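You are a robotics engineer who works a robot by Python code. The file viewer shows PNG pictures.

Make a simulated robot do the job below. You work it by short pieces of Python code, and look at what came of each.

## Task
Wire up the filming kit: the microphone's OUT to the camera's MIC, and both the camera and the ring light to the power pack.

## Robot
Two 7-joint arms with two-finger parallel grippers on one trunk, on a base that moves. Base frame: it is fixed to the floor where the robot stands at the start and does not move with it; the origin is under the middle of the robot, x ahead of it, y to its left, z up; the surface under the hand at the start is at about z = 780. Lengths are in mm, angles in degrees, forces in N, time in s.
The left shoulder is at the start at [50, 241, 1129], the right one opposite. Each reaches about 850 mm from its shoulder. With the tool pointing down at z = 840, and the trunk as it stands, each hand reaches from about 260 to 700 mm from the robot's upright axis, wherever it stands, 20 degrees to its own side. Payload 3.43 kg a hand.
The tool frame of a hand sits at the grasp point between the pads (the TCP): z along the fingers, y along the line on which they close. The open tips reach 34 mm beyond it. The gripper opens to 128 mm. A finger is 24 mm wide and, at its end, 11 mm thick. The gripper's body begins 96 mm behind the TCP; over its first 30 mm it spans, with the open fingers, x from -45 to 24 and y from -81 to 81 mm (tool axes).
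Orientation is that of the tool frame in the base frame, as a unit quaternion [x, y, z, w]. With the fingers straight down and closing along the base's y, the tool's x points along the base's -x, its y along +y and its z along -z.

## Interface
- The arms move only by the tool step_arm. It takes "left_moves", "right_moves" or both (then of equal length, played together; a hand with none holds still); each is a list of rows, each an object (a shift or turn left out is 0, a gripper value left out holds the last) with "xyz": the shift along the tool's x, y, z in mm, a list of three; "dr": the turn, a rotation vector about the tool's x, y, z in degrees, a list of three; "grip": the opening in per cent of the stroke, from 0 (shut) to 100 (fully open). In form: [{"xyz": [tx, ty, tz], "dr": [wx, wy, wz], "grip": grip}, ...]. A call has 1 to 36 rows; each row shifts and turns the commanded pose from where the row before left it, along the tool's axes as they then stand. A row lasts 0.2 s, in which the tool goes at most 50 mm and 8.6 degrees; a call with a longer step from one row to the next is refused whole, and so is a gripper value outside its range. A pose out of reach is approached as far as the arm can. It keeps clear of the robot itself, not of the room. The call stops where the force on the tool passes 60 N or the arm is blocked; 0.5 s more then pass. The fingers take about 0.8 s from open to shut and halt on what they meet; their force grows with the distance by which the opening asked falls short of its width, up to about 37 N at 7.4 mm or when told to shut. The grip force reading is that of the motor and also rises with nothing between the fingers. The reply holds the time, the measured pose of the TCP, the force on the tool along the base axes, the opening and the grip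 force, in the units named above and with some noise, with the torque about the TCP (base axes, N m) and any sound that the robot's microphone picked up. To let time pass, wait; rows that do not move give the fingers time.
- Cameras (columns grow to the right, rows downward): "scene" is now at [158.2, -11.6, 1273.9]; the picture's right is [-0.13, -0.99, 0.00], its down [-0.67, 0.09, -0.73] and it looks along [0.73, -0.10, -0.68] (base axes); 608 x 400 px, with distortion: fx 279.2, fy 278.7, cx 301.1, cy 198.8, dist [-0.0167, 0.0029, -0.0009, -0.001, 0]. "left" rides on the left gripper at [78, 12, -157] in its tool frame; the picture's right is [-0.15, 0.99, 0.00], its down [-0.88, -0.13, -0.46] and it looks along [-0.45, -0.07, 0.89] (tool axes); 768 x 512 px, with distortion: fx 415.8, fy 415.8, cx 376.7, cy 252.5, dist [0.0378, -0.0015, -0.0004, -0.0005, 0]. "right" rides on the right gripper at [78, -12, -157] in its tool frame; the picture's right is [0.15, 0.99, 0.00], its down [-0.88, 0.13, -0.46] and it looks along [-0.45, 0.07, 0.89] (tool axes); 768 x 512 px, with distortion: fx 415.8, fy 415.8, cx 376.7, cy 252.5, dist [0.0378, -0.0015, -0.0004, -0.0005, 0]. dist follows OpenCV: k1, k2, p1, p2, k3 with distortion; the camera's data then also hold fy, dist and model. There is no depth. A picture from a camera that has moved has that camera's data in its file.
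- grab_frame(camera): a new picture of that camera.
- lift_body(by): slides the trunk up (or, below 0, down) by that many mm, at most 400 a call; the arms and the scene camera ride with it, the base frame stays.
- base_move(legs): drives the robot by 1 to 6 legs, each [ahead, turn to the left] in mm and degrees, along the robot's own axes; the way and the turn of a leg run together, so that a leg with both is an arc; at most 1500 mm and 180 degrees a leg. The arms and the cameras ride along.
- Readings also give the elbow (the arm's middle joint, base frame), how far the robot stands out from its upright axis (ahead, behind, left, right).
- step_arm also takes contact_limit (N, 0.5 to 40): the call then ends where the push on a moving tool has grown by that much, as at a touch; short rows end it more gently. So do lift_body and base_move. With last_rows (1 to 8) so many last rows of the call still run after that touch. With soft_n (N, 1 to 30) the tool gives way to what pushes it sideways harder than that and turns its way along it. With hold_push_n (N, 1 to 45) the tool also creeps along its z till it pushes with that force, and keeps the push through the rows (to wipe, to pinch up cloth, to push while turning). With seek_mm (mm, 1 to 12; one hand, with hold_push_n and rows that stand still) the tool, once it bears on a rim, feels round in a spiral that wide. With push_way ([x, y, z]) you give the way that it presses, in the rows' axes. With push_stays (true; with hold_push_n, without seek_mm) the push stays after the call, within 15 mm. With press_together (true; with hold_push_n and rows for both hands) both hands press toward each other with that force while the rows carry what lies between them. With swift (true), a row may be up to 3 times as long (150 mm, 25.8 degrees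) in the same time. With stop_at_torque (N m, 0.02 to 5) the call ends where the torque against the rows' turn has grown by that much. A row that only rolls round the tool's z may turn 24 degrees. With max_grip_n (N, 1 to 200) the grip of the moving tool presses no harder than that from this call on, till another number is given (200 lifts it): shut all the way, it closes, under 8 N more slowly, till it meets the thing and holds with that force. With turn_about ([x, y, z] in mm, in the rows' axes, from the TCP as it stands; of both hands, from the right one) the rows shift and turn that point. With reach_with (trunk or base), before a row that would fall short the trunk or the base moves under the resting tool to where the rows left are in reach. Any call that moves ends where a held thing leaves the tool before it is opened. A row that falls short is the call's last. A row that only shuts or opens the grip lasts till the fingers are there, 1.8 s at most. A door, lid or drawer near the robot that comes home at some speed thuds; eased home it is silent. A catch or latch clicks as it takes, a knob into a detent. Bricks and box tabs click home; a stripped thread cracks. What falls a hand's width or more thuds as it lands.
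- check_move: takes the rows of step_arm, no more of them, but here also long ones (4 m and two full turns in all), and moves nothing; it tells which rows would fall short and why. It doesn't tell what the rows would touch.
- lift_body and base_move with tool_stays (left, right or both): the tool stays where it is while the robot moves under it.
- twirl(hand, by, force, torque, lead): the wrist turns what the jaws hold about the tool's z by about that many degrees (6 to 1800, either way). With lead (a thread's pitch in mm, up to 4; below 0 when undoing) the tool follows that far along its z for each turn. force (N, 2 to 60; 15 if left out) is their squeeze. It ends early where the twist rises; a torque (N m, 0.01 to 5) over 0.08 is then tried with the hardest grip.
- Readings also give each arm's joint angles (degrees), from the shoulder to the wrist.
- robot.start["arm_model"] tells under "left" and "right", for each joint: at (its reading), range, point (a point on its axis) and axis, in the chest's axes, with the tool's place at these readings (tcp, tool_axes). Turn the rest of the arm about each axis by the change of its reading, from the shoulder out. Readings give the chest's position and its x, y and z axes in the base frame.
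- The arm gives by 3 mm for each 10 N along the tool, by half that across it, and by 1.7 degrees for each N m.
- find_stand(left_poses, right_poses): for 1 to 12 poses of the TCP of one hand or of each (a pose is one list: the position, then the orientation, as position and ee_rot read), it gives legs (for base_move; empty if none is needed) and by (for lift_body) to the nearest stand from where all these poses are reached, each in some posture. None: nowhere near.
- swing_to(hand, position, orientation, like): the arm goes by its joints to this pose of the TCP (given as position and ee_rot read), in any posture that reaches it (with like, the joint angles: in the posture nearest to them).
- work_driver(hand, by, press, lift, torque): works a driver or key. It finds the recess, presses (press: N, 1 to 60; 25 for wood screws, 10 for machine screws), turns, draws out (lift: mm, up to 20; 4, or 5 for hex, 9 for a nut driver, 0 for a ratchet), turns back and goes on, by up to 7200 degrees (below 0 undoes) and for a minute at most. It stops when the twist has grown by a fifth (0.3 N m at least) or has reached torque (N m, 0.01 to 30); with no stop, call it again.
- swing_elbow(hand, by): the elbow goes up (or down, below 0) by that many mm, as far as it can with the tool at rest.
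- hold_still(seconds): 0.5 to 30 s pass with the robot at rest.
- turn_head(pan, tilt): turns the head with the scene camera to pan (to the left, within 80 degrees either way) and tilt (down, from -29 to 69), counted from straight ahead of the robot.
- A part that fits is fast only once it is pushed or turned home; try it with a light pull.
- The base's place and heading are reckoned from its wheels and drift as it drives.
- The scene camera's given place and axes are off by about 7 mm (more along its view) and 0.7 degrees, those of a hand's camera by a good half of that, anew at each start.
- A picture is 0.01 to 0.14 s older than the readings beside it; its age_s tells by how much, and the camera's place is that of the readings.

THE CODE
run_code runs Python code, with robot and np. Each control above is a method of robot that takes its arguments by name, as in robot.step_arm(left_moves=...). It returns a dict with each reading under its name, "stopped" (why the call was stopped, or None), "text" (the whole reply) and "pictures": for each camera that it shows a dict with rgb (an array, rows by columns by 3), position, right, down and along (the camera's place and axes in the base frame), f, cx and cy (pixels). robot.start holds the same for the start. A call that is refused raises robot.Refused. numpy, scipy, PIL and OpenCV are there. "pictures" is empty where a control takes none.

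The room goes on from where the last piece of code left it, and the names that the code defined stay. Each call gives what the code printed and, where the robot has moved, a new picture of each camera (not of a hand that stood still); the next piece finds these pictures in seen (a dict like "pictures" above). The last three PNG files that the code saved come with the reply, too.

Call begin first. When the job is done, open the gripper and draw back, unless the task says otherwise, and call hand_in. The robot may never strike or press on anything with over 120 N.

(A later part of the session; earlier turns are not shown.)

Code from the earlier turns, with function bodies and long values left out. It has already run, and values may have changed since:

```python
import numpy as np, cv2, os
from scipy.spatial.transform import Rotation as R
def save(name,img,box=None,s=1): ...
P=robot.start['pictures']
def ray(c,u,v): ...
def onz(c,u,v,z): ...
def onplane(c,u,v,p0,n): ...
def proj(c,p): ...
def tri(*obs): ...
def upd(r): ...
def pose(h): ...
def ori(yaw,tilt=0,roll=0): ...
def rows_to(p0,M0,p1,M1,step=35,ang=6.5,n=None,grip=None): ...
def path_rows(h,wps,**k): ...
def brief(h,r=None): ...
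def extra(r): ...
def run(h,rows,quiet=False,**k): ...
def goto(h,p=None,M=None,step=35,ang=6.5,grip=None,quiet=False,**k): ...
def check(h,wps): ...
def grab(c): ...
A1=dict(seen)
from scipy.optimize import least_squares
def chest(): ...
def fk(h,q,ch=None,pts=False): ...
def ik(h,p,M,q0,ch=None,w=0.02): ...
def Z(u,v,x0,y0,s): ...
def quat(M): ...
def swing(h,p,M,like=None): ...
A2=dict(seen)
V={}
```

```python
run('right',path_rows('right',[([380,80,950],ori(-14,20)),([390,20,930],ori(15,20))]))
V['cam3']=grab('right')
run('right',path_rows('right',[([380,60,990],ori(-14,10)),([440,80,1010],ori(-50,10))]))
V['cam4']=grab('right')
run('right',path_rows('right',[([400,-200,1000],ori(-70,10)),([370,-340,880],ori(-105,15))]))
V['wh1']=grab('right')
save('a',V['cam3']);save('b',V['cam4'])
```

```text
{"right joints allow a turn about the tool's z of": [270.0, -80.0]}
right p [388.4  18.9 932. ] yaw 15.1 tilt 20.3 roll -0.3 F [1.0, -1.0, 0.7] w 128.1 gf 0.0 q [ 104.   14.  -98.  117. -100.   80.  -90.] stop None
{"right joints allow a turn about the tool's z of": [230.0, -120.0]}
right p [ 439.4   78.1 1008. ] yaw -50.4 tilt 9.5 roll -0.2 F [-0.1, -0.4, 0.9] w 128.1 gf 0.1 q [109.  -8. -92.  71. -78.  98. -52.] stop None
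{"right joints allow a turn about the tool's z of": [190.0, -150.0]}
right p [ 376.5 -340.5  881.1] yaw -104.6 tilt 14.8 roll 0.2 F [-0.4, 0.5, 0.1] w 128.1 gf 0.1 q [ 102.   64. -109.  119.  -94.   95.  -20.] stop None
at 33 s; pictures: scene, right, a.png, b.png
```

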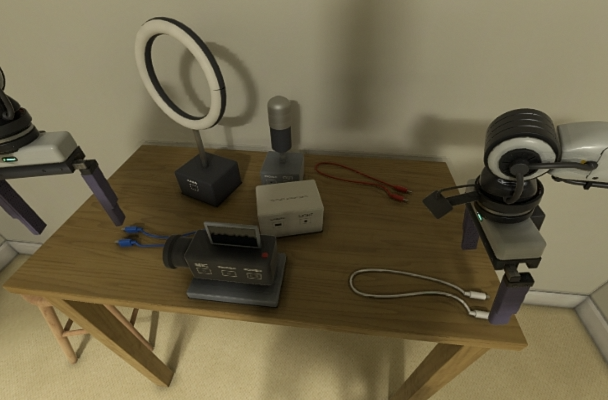

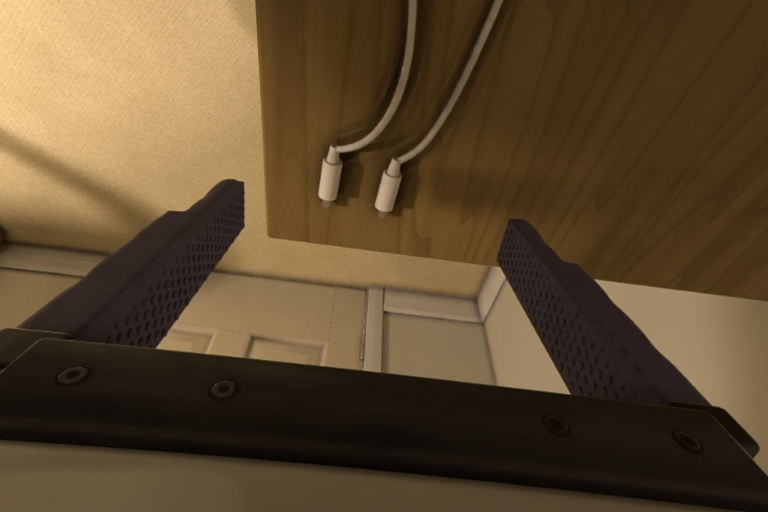

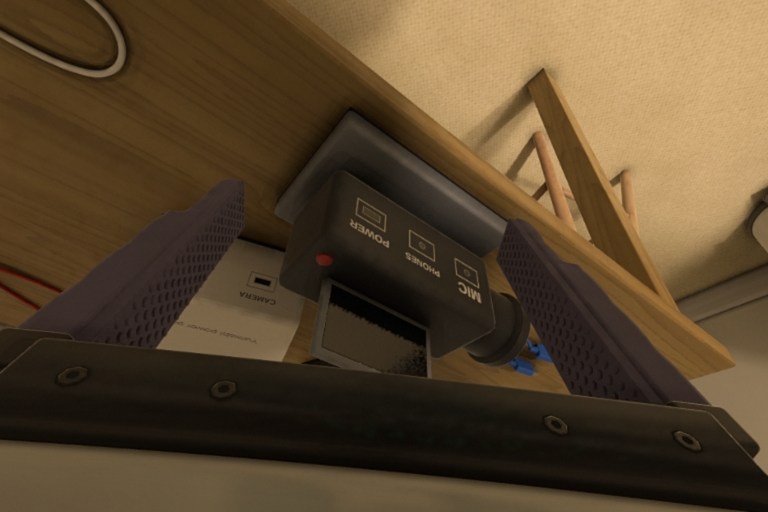

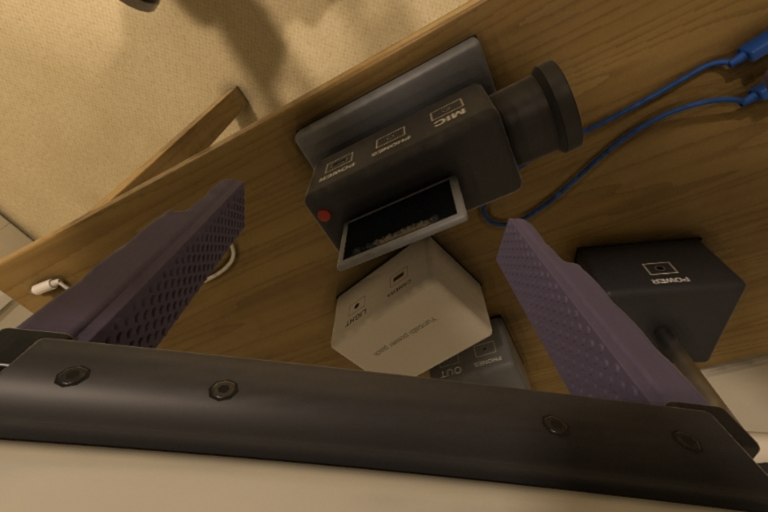

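```python
V['r0']=P['right'];V['r1']=A1['right'];V['r2']=A2['right']
OBS={
'cMIC':{'cam1':(490.5,205.5),'cam2':(430.5,266.5),'cam3':(467,273),'cam4':(448,111)},
'cPH':{'cam1':(434.5,197.5),'cam2':(353,256.5),'cam3':(422,245),'cam4':(391,137)},
'cPW':{'cam1':(378,190),'cam2':(273.5,246),'cam3':(371,214),'cam4':(339,162)},
'dot':{'cam1':(346.5,235),'cam3':(324,260),'cam4':(324,216)},
'pL':{'pack1':(385,222),'pack2':(382,151),'cam1':(288,293),'cam2':(206,320),'cam4':(357,306),'top1':(448,86.5)},
'pC':{'pack1':(468.5,249),'pack2':(467,168),'cam3':(262,282),'cam4':(398.5,277),'top1':(523,103.5)},
'mO':{'mic1':(395,179),'mic2':(418,213),'top1':(425,241),'pack2':(371,298)},
'mP':{'mic1':(452.5,206),'mic2':(464,250),'top1':(464,260),'pack2':(414,315),'cam4':(485,348)},
'rP':{'cam1':(521.5,368),'cam4':(660,268.5)},
}
PT={}
for k,o in OBS.items():
    PT[k],e=tri(*[(V[v],*uv) for v,uv in o.items()]);print(k,PT[k],e)
def warp(c,o,ux,uy,w,h,res):
    xs=(np.arange(int(w/res))+.5)*res-w/2; ys=(np.arange(int(h/res))+.5)*res-h/2
    X,Y=np.meshgrid(xs,ys)
    pts=np.array(o)[None]+X.reshape(-1,1)*np.array(ux)[None]+Y.reshape(-1,1)*np.array(uy)[None]
    uv=projf(c,pts).astype(np.float32).reshape(X.shape+(2,))
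    return cv2.remap(np.asarray(c['rgb']),uv[...,0],uv[...,1],cv2.INTER_CUBIC)
def projf(c,p):
    q=(np.atleast_2d(p)-np.array(c['position']))@np.array([c['right'],c['down'],c['along']]).T
    x=q[:,0]/q[:,2];y=q[:,1]/q[:,2];k1,k2,p1,p2,k3=c['dist'];r2=x*x+y*y
    s=1+k1*r2+k2*r2*r2+k3*r2**3
    xd=x*s+2*p1*x*y+p2*(r2+2*x*x);yd=y*s+p1*(r2+2*y*y)+2*p2*x*y
    return np.c_[c['f']*xd+c['cx'],c.get('fy',c['f'])*yd+c['cy']]
def fwd(y): return np.array([np.cos(np.radians(y)),np.sin(np.radians(y)),0])
def lft(y): return fwd(y+90)
UP=np.array([0,0,1.])
def yawof(d): return np.degrees(np.arctan2(d[1],d[0]))
YW={'c':yawof(PT['cMIC']-PT['cPW'])-90,'p':yawof(PT['pC']-PT['pL'])-90,'m':yawof(PT['mP']-PT['mO'])-90,'r':-32}
print(YW)
def norm8(im):
    im=im.astype(float);lo,hi=np.percentile(im,0.5),np.percentile(im,99.7);return np.clip((im-lo)/(hi-lo+1e-6)*255,0,255).astype(np.uint8)
def montage(rows):
    W=max(sum(i.shape[1]+4 for i in r) for r in rows);out=[]
    for r in rows:
        H=max(i.shape[0] for i in r)+4;im=np.zeros((H,W,3),np.uint8);x=0
        for i in r: im[:i.shape[0],x:x+i.shape[1]]=i;x+=i.shape[1]+4
        out.append(im)
    return np.vstack(out)
rows=[]
for k,o in OBS.items():
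    if k=='dot':continue
    rows.append([norm8(warp(V[v],PT[k],-lft(YW[k[0]]),-UP,36,28,.2)) for v in o])
save('a',montage(rows))
```

```text
cMIC [467.  119.6 848.1] [1.0, 0.6, 1.1, 1.7]
cPH [455.   76.1 848.3] [0.6, 0.4, 0.6, 0.9]
cPW [443.7  32.8 848.5] [0.2, 0.5, 0.4, 0.7]
dot [455.7   9.9 888.4] [1.2, 0.6, 1.2]
pL [578.2 -77.5 827.5] [1.2, 1.0, 0.7, 0.6, 1.2, 0.2]
pC [576.3 -18.1 828.2] [1.4, 0.9, 0.8, 0.7, 0.3]
mO [708.3 -55.9 831.7] [1.1, 0.5, 1.1, 0.6]
mP [722.1 -12.6 828. ] [0.7, 0.6, 0.7, 1.4, 0.4]
rP [729.7 177.7 828.2] [0.9, 0.9]
{'c': np.float64(-14.975926971390763), 'p': np.float64(1.8540545319686004), 'm': np.float64(-17.688793679365745), 'r': -32}
at 33 s; pictures: a.png
```

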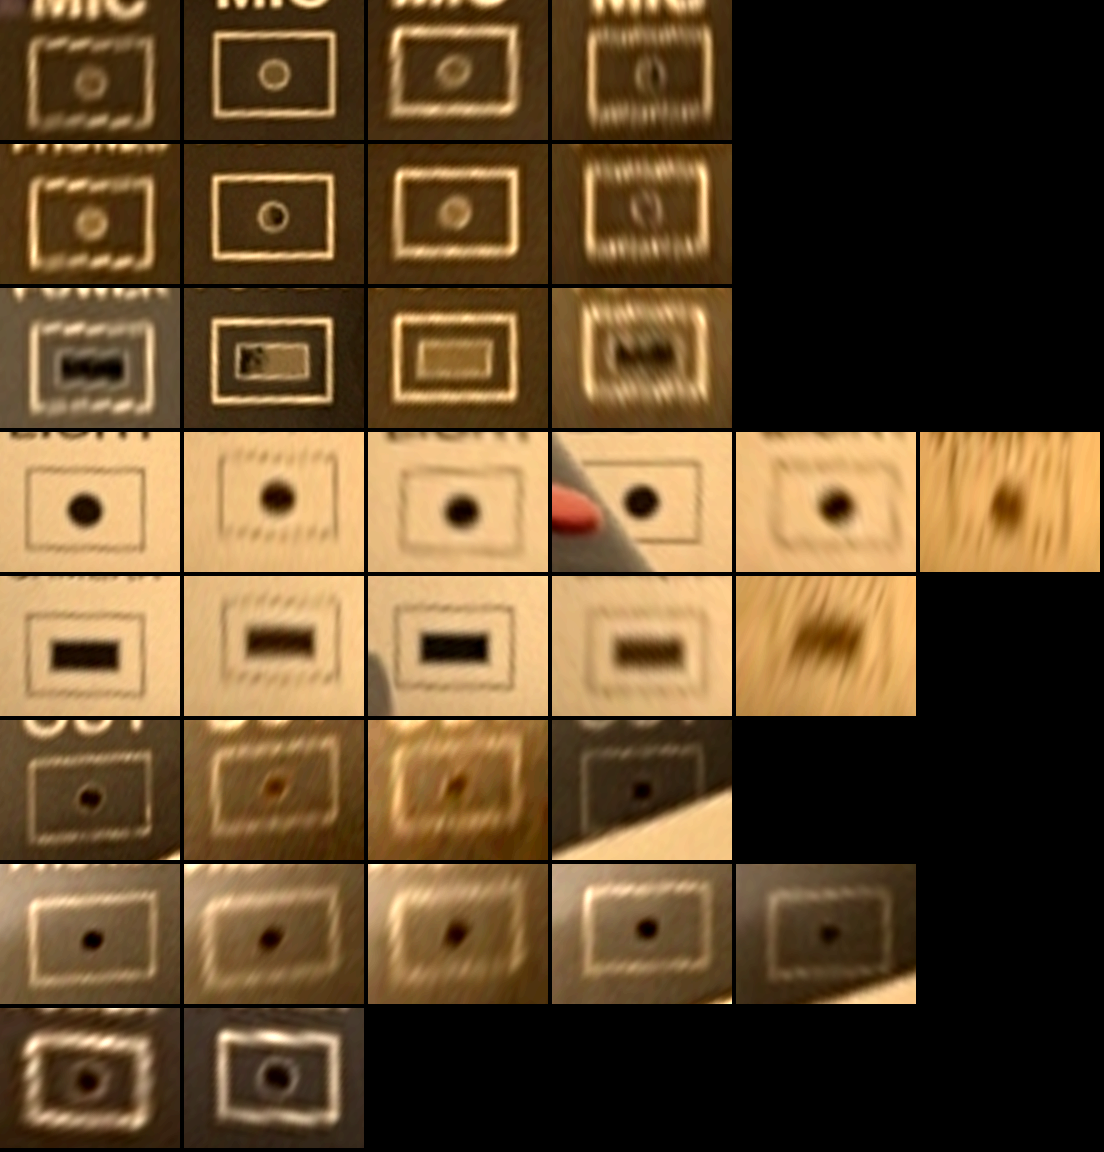

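```python
OB2={
'packTopRR':{'pack1':(283,328),'pack2':(303,278),'mic1':(298.5,139),'mic2':(355,152),'top1':(371,209)},
'packTopRL':{'pack1':(450,372),'pack2':(478,309),'mic1':(551,189),'mic2':(567,245),'cam4':(492,333)},
'packTopFL':{'pack2':(530,206),'mic2':(712,90),'top1':(585,129)},
'packBotFR':{'pack1':(334,166),'pack2':(333,120),'top1':(398,68),'cam1':(263,268)},
'micTopRR':{'mic1':(298,283),'mic2':(296,302),'top1':(351,320)},
'micTopFL':{'mic1':(486,250),'mic2':(492,294),'top1':(490,288)},
'camBaseFR':{'cam1':(338,121),'cam2':(226,131),'cam3':(352,110),'cam4':(296,134)},
'camBaseFL':{'cam1':(532,149),'cam2':(499,171),'cam4':(477,37)},
'screenTR':{'cam1':(353,306),'cam3':(311,355),'cam4':(337,270)},
'screenTL':{'cam1':(481,321),'cam4':(467,219)},
'whtip1':{'r0':(355,56),'r2':(340,68),'wh1':(326,208)},
'whtip2':{'r0':(338,93),'r2':(350,109),'wh1':(382,218)},
'redtip1':{'r0':(347,318),'r1':(356.3,218),'top1':(103,72),'pack2':(4,124),'r2':(497,291)},
'redtip2':{'r0':(326,334),'r1':(324,248),'top1':(79,102),'r2':(491,316)},
'tablecorner':{'r2':(286,35),'wh1':(268,237)},
}
for k,o in OB2.items():
    p,e=tri(*[(V[v],*uv) for v,uv in o.items()]);PT[k]=p;print(k,p,e)
def topview(c,z,x0,x1,y0,y1,res=1.0,grid=50,gain=1.5):
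    im=warp(c,[(x0+x1)/2,(y0+y1)/2,z],[0,-1,0],[-1,0,0],y1-y0,x1-x0,res)
    im=np.clip(im.astype(float)*gain,0,255).astype(np.uint8).copy()
    for x in range(int(np.ceil(x0/grid))*grid,int(x1)+1,grid):
        v=int((x1-x)/res);ov=im.copy();cv2.line(ov,(0,v),(im.shape[1],v),(0,255,255),1);im=cv2.addWeighted(ov,.3,im,.7,0);cv2.putText(im,str(x),(2,v-2),0,.4,(0,255,255),1)
    for y in range(int(np.ceil(y0/grid))*grid,int(y1)+1,grid):
        u=int((y1-y)/res);ov=im.copy();cv2.line(ov,(u,0),(u,im.shape[0]),(0,255,255),1);im=cv2.addWeighted(ov,.3,im,.7,0);cv2.putText(im,str(y),(u+2,12),0,.4,(0,255,255),1)
    return im
save('a',topview(V['top1'],790,480,880,-400,300,.6))
```

```text
packTopRR [ 675.6 -113.1  859.3] [1.3, 1.0, 0.8, 0.5, 0.3]
packTopRL [672.4  21.6 860.2] [0.7, 0.6, 0.7, 0.3, 0.3]
packTopFL [578.2  18.6 861. ] [0.6, 0.9, 0.6]
packBotFR [ 581.  -115.   784.8] [0.3, 1.3, 0.9, 1.5]
micTopRR [ 799.2 -104.2  853.9] [0.6, 0.6, 0.6]
micTopFL [729.8  10.9 854.3] [0.3, 0.5, 0.5]
camBaseFR [413.4   0.5 787.5] [0.7, 1.6, 1.9, 2.8]
camBaseFL [457.9 163.5 781.2] [1.7, 0.2, 1.9]
screenTR [471.4  16.1 942.4] [1.0, 0.2, 0.9]
screenTL [496.5 100.  938.5] [1.0, 1.0]
whtip1 [ 337.5 -377.6  797.3] [2.4, 2.5, 2.4]
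whtip2 [ 372.1 -389.9  795.2] [2.2, 2.1, 2.2]
redtip1 [ 644.6 -352.4  785.3] [3.0, 1.8, 1.6, 1.1, 3.2]
redtip2 [ 675.8 -375.7  783.3] [1.9, 1.5, 1.3, 1.9]
tablecorner [ 287.7 -407.   785.7] [2.3, 2.3]
at 33 s; pictures: a.png
```

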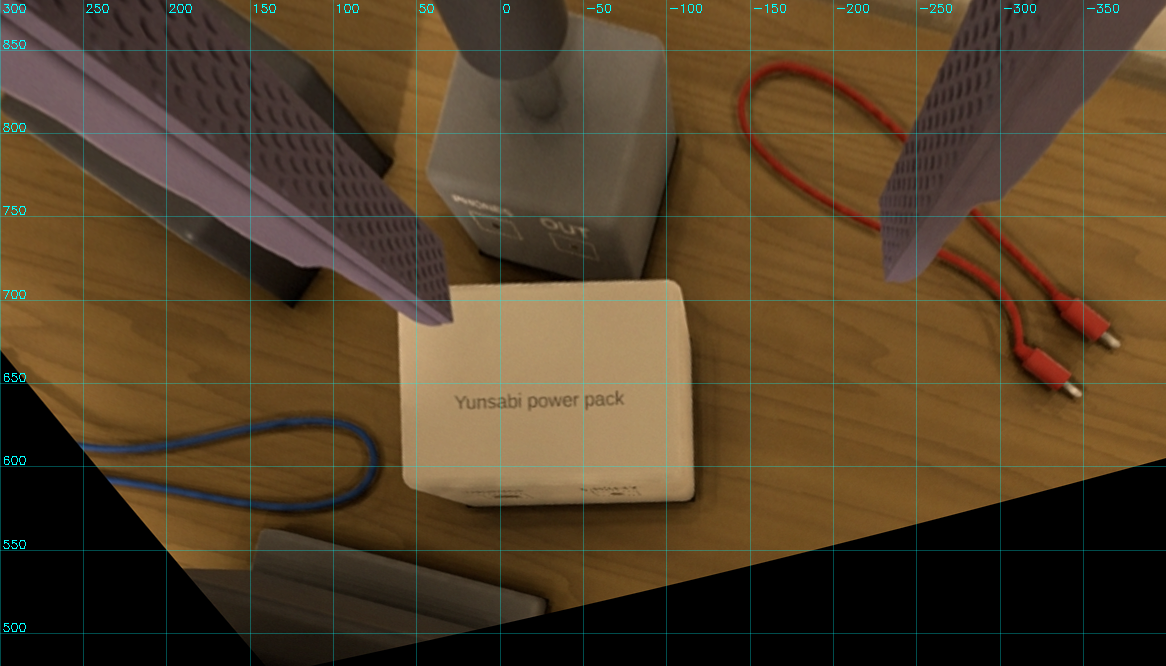

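```python
def corr(c,x):
    M=np.array([c['right'],c['down'],c['along']]).T
    U,_,Vt=np.linalg.svd(M);M=U@Vt
    M2=M@R.from_rotvec(np.radians(x[3:6])).as_matrix()
    d=dict(c);d['position']=np.array(c['position'])+M@x[:3];d['right'],d['down'],d['along']=M2.T
    return d
def bundle(V,OB,x0=np.zeros(6),sp=.5,sr=.12,verbose=True):
    ks=list(OB);vs=sorted({v for o in OB.values() for v in o})
    p0=np.array([tri(*[(V[v],*uv) for v,uv in OB[k].items()])[0] for k in ks])
    def f(z):
        x=z[:6];dv=z[6:6+6*len(vs)].reshape(-1,6);pts=z[6+6*len(vs):].reshape(-1,3)
        cs={v:corr(V[v],x+dv[i]) for i,v in enumerate(vs)}
        r=[(x[:3]-x0[:3])/3,(x[3:]-x0[3:])/.35,(dv[:,:3]/sp).ravel(),(dv[:,3:]/sr).ravel()]
        for k,p in zip(ks,pts):
            w=.6 if len(k)<=4 else 1.5
            for v,uv in OB[k].items(): r.append((projf(cs[v],p)[0]-uv)/w)
        return np.concatenate(r)
    s=least_squares(f,np.r_[x0,np.zeros(6*len(vs)),p0.ravel()],loss='soft_l1',f_scale=2)
    cov=np.linalg.inv(s.jac.T@s.jac)
    pts=dict(zip(ks,s.x[6+6*len(vs):].reshape(-1,3)))
    if verbose:
        print('mount',np.round(s.x[:6],2).tolist(),'sd',np.round(np.sqrt(np.diag(cov))[:6],2).tolist(),'rms',s.fun.std())
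        for k in ks: print(k,pts[k])
    return s.x[:6],pts,dict(zip(vs,s.x[6:6+6*len(vs)].reshape(-1,6)))
XR,PB,dv=bundle(V,{**OBS,**OB2})
for v in dv: print(v,np.round(dv[v],2).tolist())
def chest_at(x,y,hd,z=1129): return np.array([x,y,z],float),R.from_euler('z',hd,degrees=True).as_matrix()
Q0=np.array([100,40,-95,90,-90,90,-90.])
T={'micgrip':('right',[760,-45,990],ori(-30,0)),'micgrip2':('right',[750,-42,850],ori(-17,40)),'redpick':('right',[660,-330,815],ori(-128,20)),'micOUT':('right',[725,-55,855],ori(-25,20)),
'camMIC':('right',[440,125,875],ori(-15,20)),'white':('right',[345,-350,815],ori(-110,10)),'camPW':('right',[420,40,875],ori(-15,10)),'packC':('right',[555,-18,855],ori(2,10)),
'bluepick':('left',[608,318,815],ori(81,20)),'ring':('left',[705,193,855],ori(-32,20)),'packL':('left',[555,-78,855],ori(2,10)),'camMICl':('left',[440,125,875],ori(-15,20))}
for b in [(0,0,0),(70,0,0),(70,0,-14)]:
    print(b)
    for k,(h,p,M) in T.items():
        q,e=ik(h,np.array(p,float),M,Q0,chest_at(*b));print('  ',k,np.round(q),round(e,1))
```

```text
mount [0.52, -1.92, 0.43, 0.28, -0.12, 0.14] sd [1.1, 1.82, 2.03, 0.17, 0.18, 0.13] rms 0.4062713273691913
cMIC [466.3 119.9 844.3]
cPH [453.9  76.3 844.9]
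cPW [442.5  32.8 845. ]
dot [454.7   9.8 884.7]
pL [576.2 -77.8 824.1]
pC [574.4 -18.4 824.5]
mO [708.8 -55.8 824.5]
mP [721.4 -12.6 823.1]
rP [729.5 177.9 824.5]
packTopRR [ 674.2 -113.9  855.6]
packTopRL [671.6  21.8 856.2]
packTopFL [576.5  19.7 855.8]
packBotFR [ 578.2 -115.6  783. ]
micTopRR [ 797.6 -105.5  850.6]
micTopFL [727.8   9.6 852. ]
camBaseFR [411.5   0.7 783.6]
camBaseFL [456.6 164.  778.4]
screenTR [470.7  15.8 938.9]
screenTL [495.4 100.5 936. ]
whtip1 [ 334.7 -377.6  789.9]
whtip2 [ 369.9 -390.2  788.1]
redtip1 [ 641.  -353.   782.5]
redtip2 [ 671.8 -376.4  781.2]
tablecorner [ 285.3 -405.6  780.7]
cam1 [0.07, 0.39, 0.06, -0.13, 0.02, 0.03]
cam2 [0.04, -0.03, -0.21, -0.02, -0.04, 0.01]
cam3 [0.03, -0.09, 0.21, 0.04, 0.01, 0.01]
cam4 [-0.22, -0.05, -0.09, -0.02, -0.03, -0.04]
mic1 [0.01, 0.08, 0.11, -0.03, -0.01, 0.0]
mic2 [-0.1, 0.01, -0.05, 0.01, -0.04, 0.02]
pack1 [-0.12, 0.02, 0.02, 0.0, -0.03, 0.01]
pack2 [0.19, -0.33, -0.06, 0.09, 0.11, -0.04]
r0 [-0.1, -0.14, -0.07, 0.07, -0.06, 0.01]
r1 [0.13, 0.11, 0.02, -0.04, 0.05, -0.0]
r2 [0.1, -0.1, 0.0, 0.05, 0.03, 0.01]
top1 [-0.11, 0.04, 0.05, 0.0, -0.06, -0.02]
wh1 [0.11, 0.05, 0.03, -0.01, 0.03, -0.0]
(0, 0, 0)
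   micgrip [  98.  -12.  -92.    8.  -87.   85. -131.] 103.6
   micgrip2 [  81.  -20. -111.    8. -108.   54. -121.] 2.2
   redpick [  82.    6.  -96.    8. -100.   89.  -50.] 43.5
   micOUT [  85.  -16.  -98.    8. -100.   69. -128.] 25.5
   camMIC [  94.  -13. -100.   78. -103.   86.  -72.] 0.0
   white [  88.   72. -104.  123. -103.   86.  -17.] 0.0
   camPW [ 93.   5. -97.  95. -97.  86. -74.] 0.0
   packC [  90.   10.  -98.   72.  -96.   78. -118.] 0.0
   bluepick [  87.   27. -104.   58. -103.   83.  -65.] 0.0
   ring [  92.   26. -106.   62.  -90.   55. -169.] 48.4
   packL [  89.   -9.  -98.   52.  -95.   79. -115.] 0.0
   camMICl [  94.   42. -101.  123. -111.   74. -111.] 0.0
(70, 0, 0)
   micgrip [  99.  -13.  -91.    8.  -87.   92. -129.] 51.2
   micgrip2 [  89.    1. -110.   59. -122.   66.  -91.] 0.0
   redpick [  84.   18. -102.   32.  -94.   94.  -37.] 0.0
   micOUT [  89.   -1. -102.   46. -101.   75. -105.] 0.0
   camMIC [  94.  -14.  -99.   91. -103.   90.  -59.] 0.0
   white [  87.   82. -106.  137. -107.   87.  -13.] 0.0
   camPW [ 93.   4. -97. 108. -98.  88. -61.] 0.0
   packC [  91.   15.  -99.   92.  -99.   79. -104.] 0.0
   bluepick [  88.   39. -104.   83. -106.   86.  -53.] 0.0
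   ring [  92.   35. -104.   75.  -90.   58. -169.] 12.5
   packL [ 90.  -3. -98.  75. -97.  80. -99.] 0.0
   camMICl [  94.   44. -102.  137. -115.   78.  -99.] 0.0
(70, 0, -14)
   micgrip [  99.  -20.  -90.   18.  -85.   85. -126.] 99.3
   micgrip2 [  78.  -20.  -90.   35. -137.   64. -110.] 11.8
   redpick [  82.   -8.  -94.    8. -103.   91.  -49.] 35.4
   micOUT [  84.  -20.  -90.   28. -112.   73. -118.] 27.9
   camMIC [  81.  -20.  -90.   88. -118.   95.  -73.] 30.2
   white [  86.   59. -103.  125. -104.   88.  -16.] 0.0
   camPW [ 93. -10. -96.  96. -97.  86. -72.] 0.0
   packC [  90.   -4.  -98.   75.  -97.   78. -116.] 0.0
   bluepick [  89.   63. -105.   98. -108.   87.  -47.] 0.0
   ring [  89.   59.  -98.   89.  -95.   62. -166.] 0.0
   packL [ 91.  17. -99.  92. -99.  82. -88.] 0.0
   camMICl [ 104.   58. -113.  141. -111.   76.  -95.] 31.6
at 33 s; pictures: none, as the robot has not moved
```

```python
def extra(r):
    ks=[k for k in r if k not in robot.start and 'allow a turn' not in k]
    if ks: print({k:r[k] for k in ks})
MX={'right':XR,'left':np.zeros(6),'scene':np.zeros(6)}
def look(h,wait=.5):
    if wait: upd(robot.hold_still(seconds=wait))
    c=grab(h);c['raw']=dict(c)
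    if h!='scene': c['tcp']=pose(h)
    return corr(c,MX[h])
goto('left',[400,400,1020],ori(10,0))
goto('right',[400,-330,1000],ori(-40,10))
r=upd(robot.base_move(legs=[[85,0]]));print(r['text'])
```

```text
left p [ 402.1  401.1 1020.8] yaw 9.6 tilt 0.1 roll 0.3 F [0.0, -0.2, -0.3] w 127.9 gf 0.1 q [ 108.   74.  -88.  105.  -80.  107. -138.] stop None
right p [ 398.  -329.2 1000. ] yaw -40.0 tilt 10.1 roll -0.3 F [0.6, -0.1, 0.3] w 128.1 gf 0.1 q [ 116.   69. -100.  120.  -84.   98.  -90.] stop None
time_s: 38.5
left_position: [484.0, 400.7, 1019.9]
left_ee_rot: [-0.085, 0.996, 0.003, -0.002]
left_contact_force: [0.5, -0.6, 0.2]
left_torque: [-0.03, 0.07, 0.03]
left_grip_width: 127.9
left_grip_force: 0.0
left_joint angles: [108.3, 74.0, -88.5, 104.3, -80.3, 107.5, -138.5]
left_elbow: [232.9, 533.0, 1163.9]
right_position: [481.3, -327.7, 998.9]
right_ee_rot: [0.341, 0.936, -0.033, 0.083]
right_contact_force: [1.1, 0.6, -0.4]
right_torque: [0.0, -0.03, -0.01]
right_grip_width: 128.1
right_grip_force: 0.1
right_joint angles: [116.1, 68.8, -99.7, 120.7, -84.7, 98.4, -89.2]
right_elbow: [252.0, -521.6, 1186.2]
trunk travel left (down, up): [-302.0, 99.0]
robot x, y, heading: [84.2, 5.2, 0.1]
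stands out: [459.0, 280.0, 594.0, 587.0]
chest position: [83.8, 0.3, 1131.1]
chest axes: [[1.0, 0.001, -0.0006], [-0.001, 1.0, 0.0], [0.0006, 0.0, 1.0]]
head pan, tilt: [-7.5, 42.9]
at 38 s; pictures: scene, right, left
```

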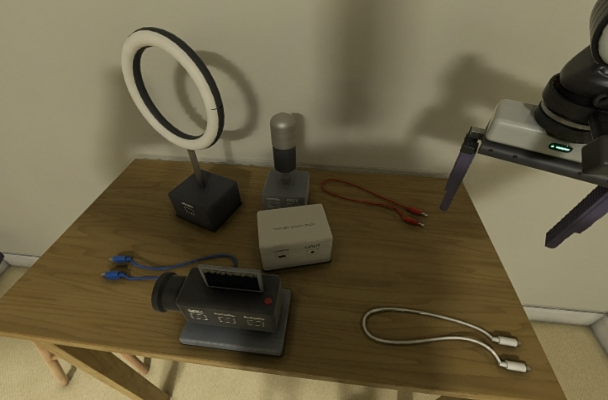

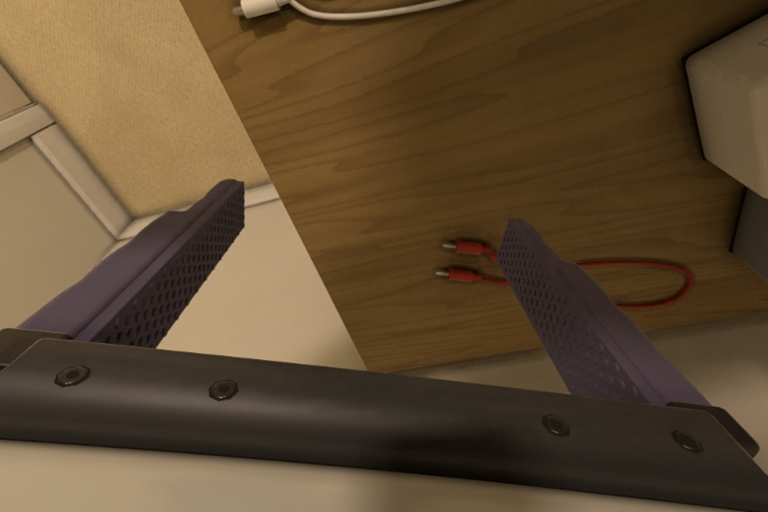

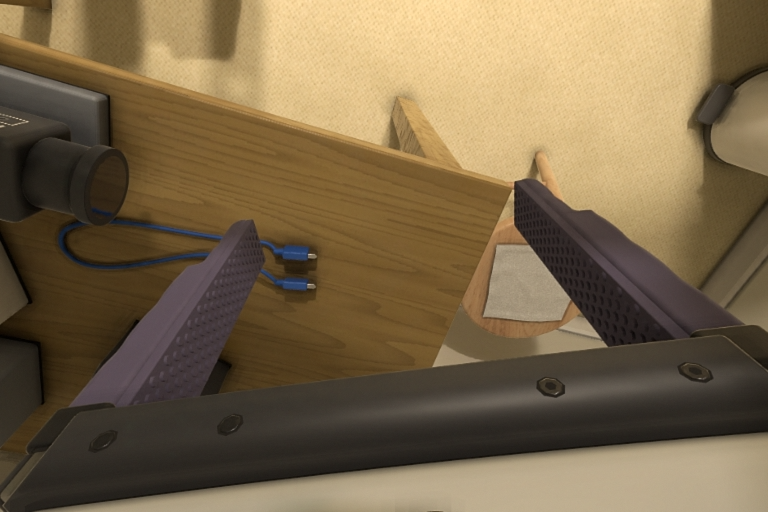

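```python
mc=np.array([762.8,-48,845]);Mg=ori(-16,40)
pg=mc-15*fwd(-16);pre=pg-85*Mg[:,2]
check('right',[([600,-120,1000],ori(-16,25)),(pre+[0,0,25],Mg),(pre,Mg),(pg,Mg),(pg+[38,0,0],Mg)])
run('right',path_rows('right',[([600,-120,1000],ori(-16,25))]))
W={};W['a']=look('right')
run('right',path_rows('right',[(pre+[0,0,25],Mg),(pre,Mg)],step=25))
W['b']=look('right')
def overlay(c,pts,gain=1.5):
    im=np.clip(np.asarray(c['rgb']).astype(float)*gain,0,255).astype(np.uint8).copy()
    im=cv2.resize(im,None,fx=2,fy=2,interpolation=cv2.INTER_CUBIC)
    for p in pts:
        u,v=(projf(c,np.array(p,float))[0]+.5)*2-.5
        if abs(u)<5000 and abs(v)<5000: cv2.drawMarker(im,(int(round(u)),int(round(v))),(0,255,0),cv2.MARKER_CROSS,9,1)
    return im
save('a',overlay(W['a'],PB.values())[:800,200:1400]);save('b',overlay(W['b'],PB.values())[:800,200:1400])
```

```text
every row is in reach
right p [ 601.3 -119.8 1000.3] yaw -16.2 tilt 24.8 roll -0.2 F [-0.2, -0.5, -0.4] w 128.1 gf 0.0 q [110.  29. -99. 104. -98.  87. -90.] stop None
right p [695.6 -29.  911.8] yaw -16.1 tilt 40.1 roll 0.2 F [-1.0, -0.2, 0.4] w 128.1 gf 0.0 q [  98.    6. -109.   82. -120.   76.  -80.] stop None
at 43 s; pictures: scene, right, a.png, b.png
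```

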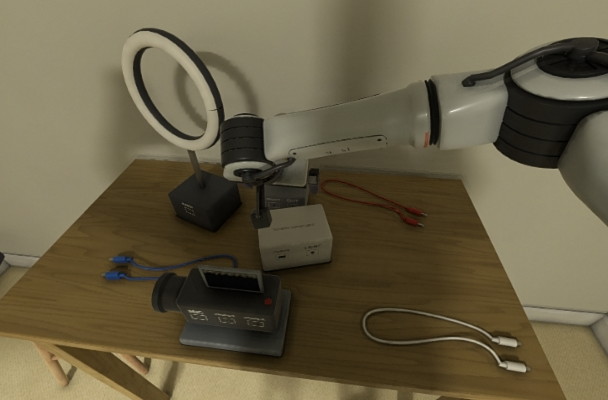

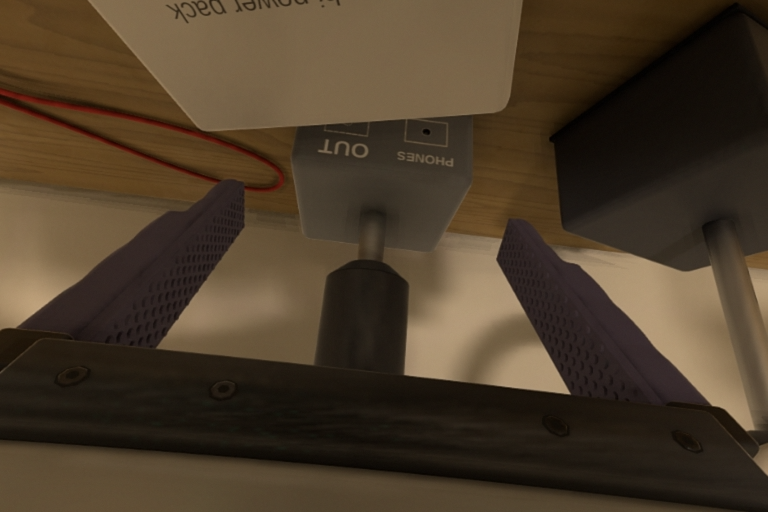

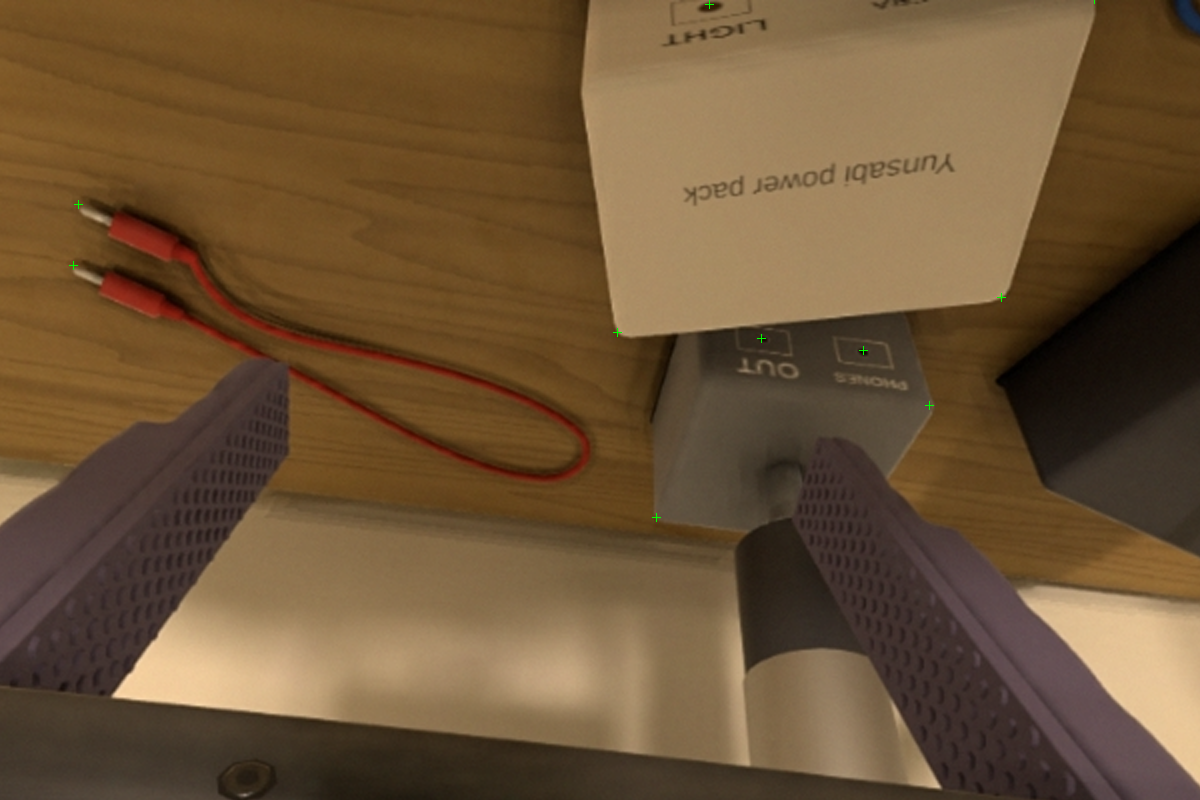

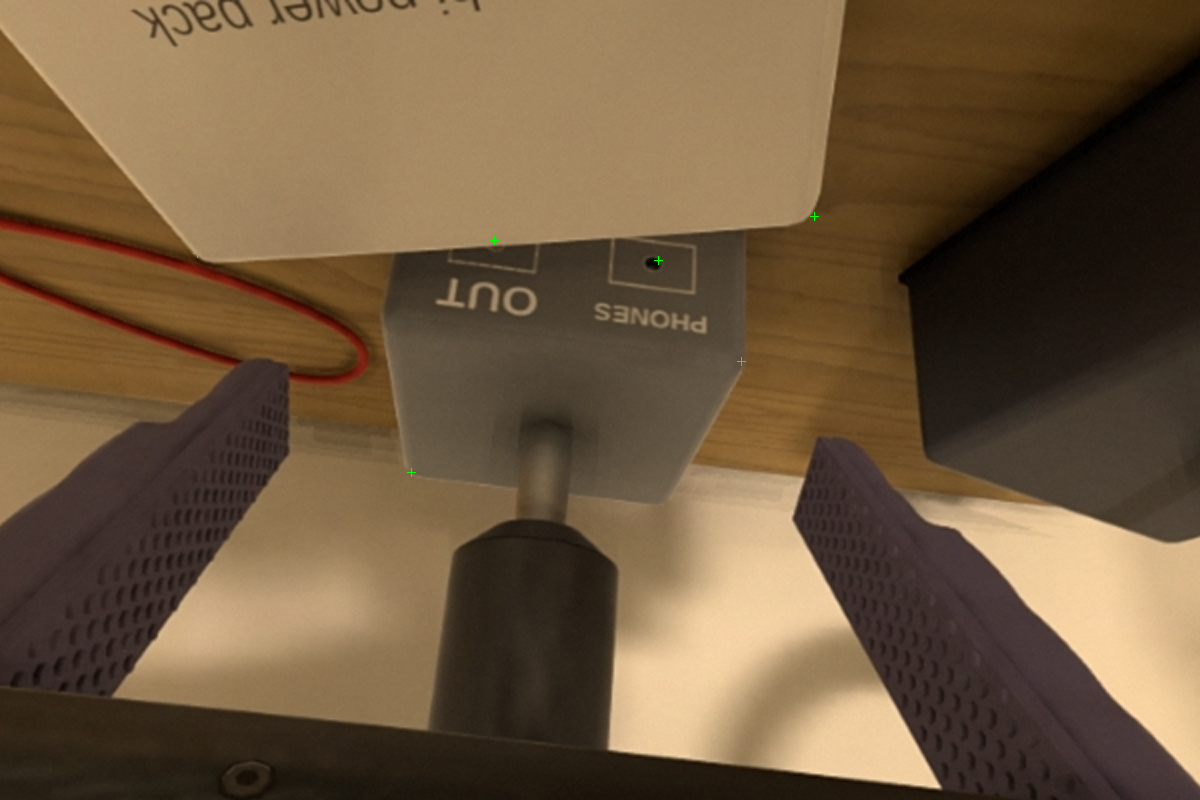

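```python
save('a',montage([[topview(W['b'],852,680,860,-130,40,.35,20),topview(corr(V['mic1'],XR),852,680,860,-130,40,.35,20)]]))
goto('right',pg,Mg,step=6,contact_limit=5)
```

```text
right p [746.6 -43.2 844.4] yaw -16.1 tilt 40.1 roll -0.2 F [0.1, 0.0, 0.5] w 128.1 gf 0.1 q [  90.    3. -112.   65. -123.   66.  -87.] stop None
at 47 s; pictures: scene, right, a.png
```

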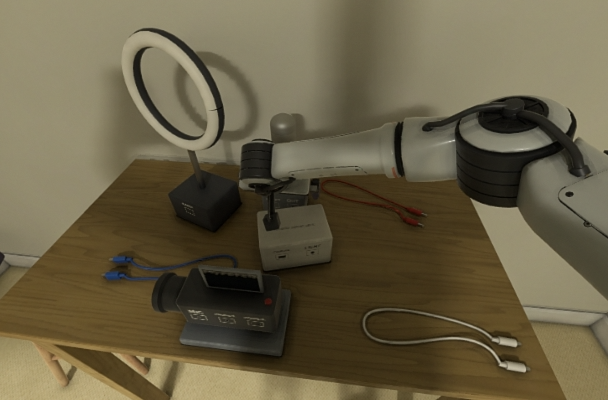

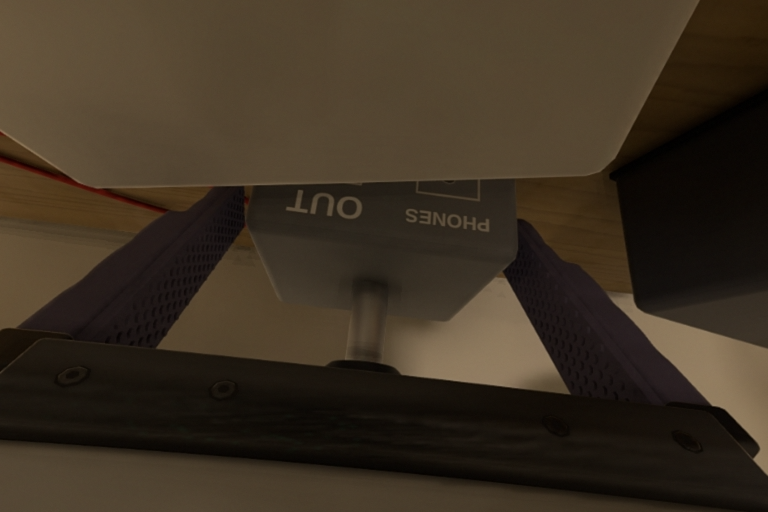

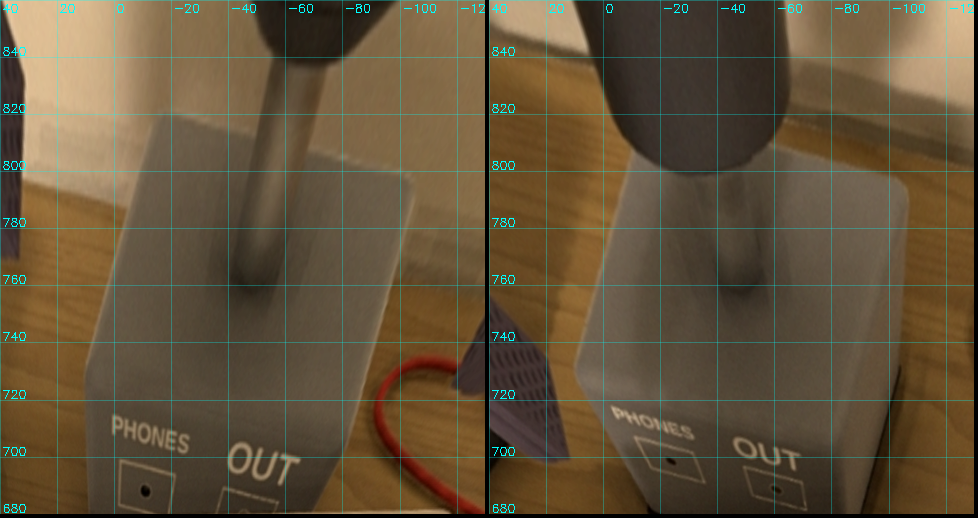

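```python
def gripto(h,g,n=1,**k):
    r=run(h,[{'grip':g}]+[{} for _ in range(n)],**k);return r
gripto('right',0,2,max_grip_n=30)
p,M=pose('right');mic_p0=p.copy()
r=goto('right',p+[6,0,0],None,step=2,contact_limit=22)
print(r['right_torque'])
```

```text
{'left_mean force': [0.2, -0.26, 0.0], 'right_mean force': [0.48, 0.75, -0.13]}
right p [746.8 -42.7 844. ] yaw -15.7 tilt 40.0 roll -0.0 F [0.6, 2.1, 0.4] w 100.3 gf 28.3 q [  90.    3. -112.   65. -123.   66.  -87.] stop None
right p [749.5 -43.5 845.9] yaw -15.6 tilt 40.0 roll 0.1 F [-9.3, 0.9, 0.7] w 100.1 gf 27.8 q [  90.    3. -112.   64. -123.   66.  -87.] stop None
[0.04, -0.15, -0.01]
at 50 s; pictures: scene, right
```

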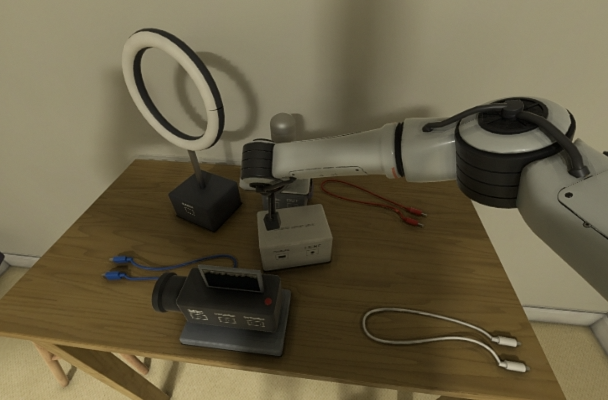

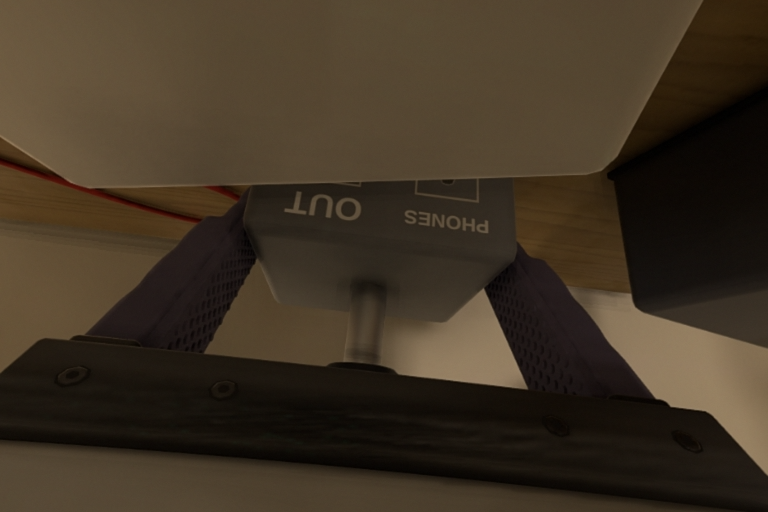

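```python
def shift(h,d,step=2,quiet=False,**k):
    p,M=pose(h);d=np.array(d,float);n=max(1,int(np.ceil(np.linalg.norm(d)/step)))
    return run(h,[{'xyz':[float(v) for v in M.T@d/n]} for _ in range(n)],quiet=quiet,**k)
for i in range(3):
    r=shift('right',[3,0,0],1.5,contact_limit=12);print(r['right_torque'])
    if np.linalg.norm(r['right_contact_force'])>22: break
```

```text
{'stopped in row 2 (right hand)': "the force on the tool changed by as much as was asked; the commanded pose now lies on the row's line, as far along as the tool got"}
right p [750.5 -41.5 844.3] yaw -15.7 tilt 40.0 roll -0.0 F [-2.1, 2.0, 0.7] w 100.0 gf 27.9 q [  90.    3. -112.   64. -123.   65.  -88.] stop stopped in row 2 (right hand): the force on the tool changed by as much as was asked; the commanded pose now lies on the row's line, as far along as the tool got
[0.29, -0.73, 0.14]
right p [750.5 -41.3 844.3] yaw -15.7 tilt 40.1 roll 0.1 F [-8.3, 2.4, 0.3] w 99.9 gf 27.3 q [  90.    2. -112.   63. -123.   65.  -88.] stop None
[0.06, -0.22, 0.01]
{'stopped in row 2 (right hand)': "the force on the tool changed by as much as was asked; the commanded pose now lies on the row's line, as far along as the tool got"}
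right p [754.  -42.7 844.6] yaw -15.6 tilt 40.3 roll 0.1 F [0.1, 2.5, 0.7] w 100.0 gf 27.7 q [  90.    2. -112.   63. -123.   65.  -88.] stop stopped in row 2 (right hand): the force on the tool changed by as much as was asked; the commanded pose now lies on the row's line, as far along as the tool got
[0.43, -0.85, 0.35]
at 53 s; pictures: scene, right
```

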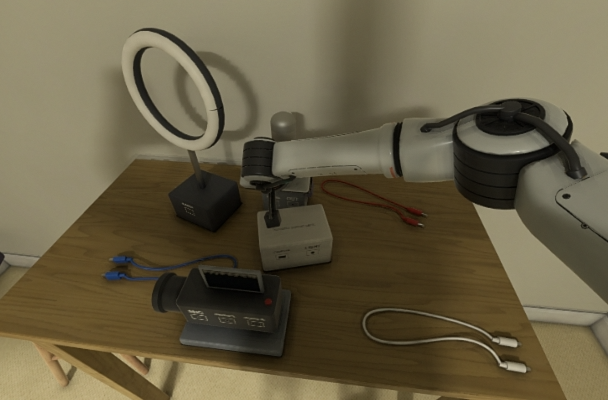

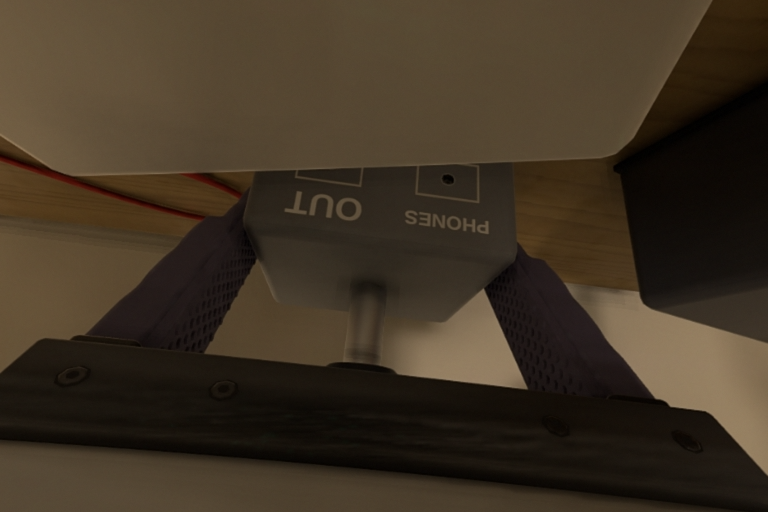

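```python
r=shift('right',[mic_p0[0]+37-pose('right')[0][0],0,0],2.5,contact_limit=28);print(r['right_torque'])
r=upd(robot.hold_still(seconds=.5));brief('right');print(pose('right')[0]-mic_p0)
```

```text
right p [780.8 -43.1 844.4] yaw -15.8 tilt 40.0 roll -0.1 F [-5.3, 0.4, 0.3] w 99.9 gf 27.6 q [  88.   -1. -111.   52. -121.   62.  -95.] stop None
[0.34, -0.2, 0.01]
right p [780.8 -43.1 844.4] yaw -15.8 tilt 40.0 roll -0.1 F [-5.8, 0.3, -0.1] w 99.9 gf 27.6 q [  88.   -1. -111.   52. -121.   62.  -95.] stop None
[34.  -0.4  0.4]
at 56 s; pictures: scene, right
```

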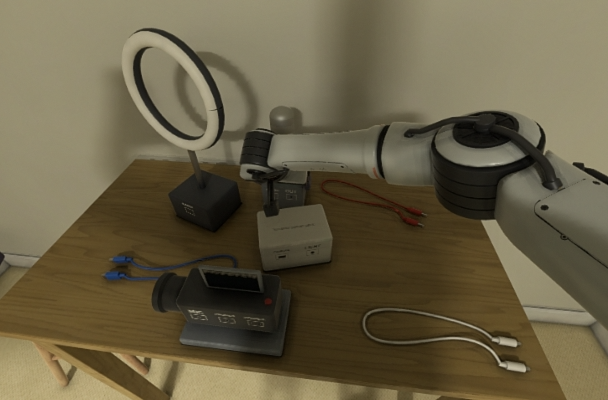

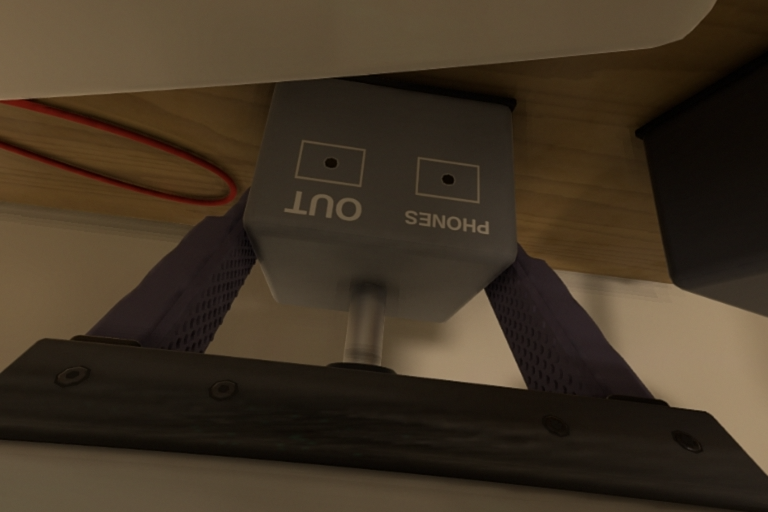

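```python
gripto('right',100,1)
W={}
W['m0']=look('right')
p,M=pose('right')
goto('right',p-70*M[:,2],M,step=15)
W['m1']=look('right')
goto('right',[725,-50,915],ori(-16,15),step=20)
W['m2']=look('right')
goto('right',[715,-100,920],ori(-5,15),step=20)
W['m3']=look('right')
goto('right',[715,-20,925],ori(-25,20),step=20)
W['m4']=look('right')
mO=PB['mO']+[34,-.4,0];mP=PB['mP']+[34,-.4,0]
save('a',montage([[norm8(warp(W[v],q,-lft(-15.5),-UP,36,28,.15)) for v in W] for q in (mO,mP)]))
```

```text
{'left_mean force': [-0.19, -0.15, 0.16], 'right_mean force': [-0.66, 0.44, -0.6]}
right p [781.2 -43.5 844.7] yaw -15.8 tilt 40.4 roll -0.1 F [0.2, -0.8, 0.5] w 127.8 gf 0.1 q [  88.   -1. -112.   52. -121.   62.  -95.] stop None
right p [740.2 -32.5 900.7] yaw -15.9 tilt 39.9 roll -0.1 F [0.0, 1.0, 0.2] w 127.8 gf 0.0 q [  96.    3. -109.   69. -119.   71.  -89.] stop None
right p [722.9 -49.  913.9] yaw -16.2 tilt 14.8 roll -0.5 F [0.1, -0.3, 0.3] w 127.8 gf 0.0 q [  95.    2.  -98.   49.  -94.   81. -116.] stop None
right p [ 714.2 -101.7  919.9] yaw -5.0 tilt 14.9 roll 0.1 F [-0.5, -0.3, -0.3] w 127.8 gf 0.1 q [  96.   15.  -98.   63.  -94.   78. -126.] stop None
right p [717.4 -19.9 923.2] yaw -25.5 tilt 20.0 roll 0.3 F [0.0, -4.3, -1.6] w 127.4 gf 0.0 q [  96.   -2. -100.   50.  -98.   82. -101.] stop None
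at 66 s; pictures: scene, right, a.png
```

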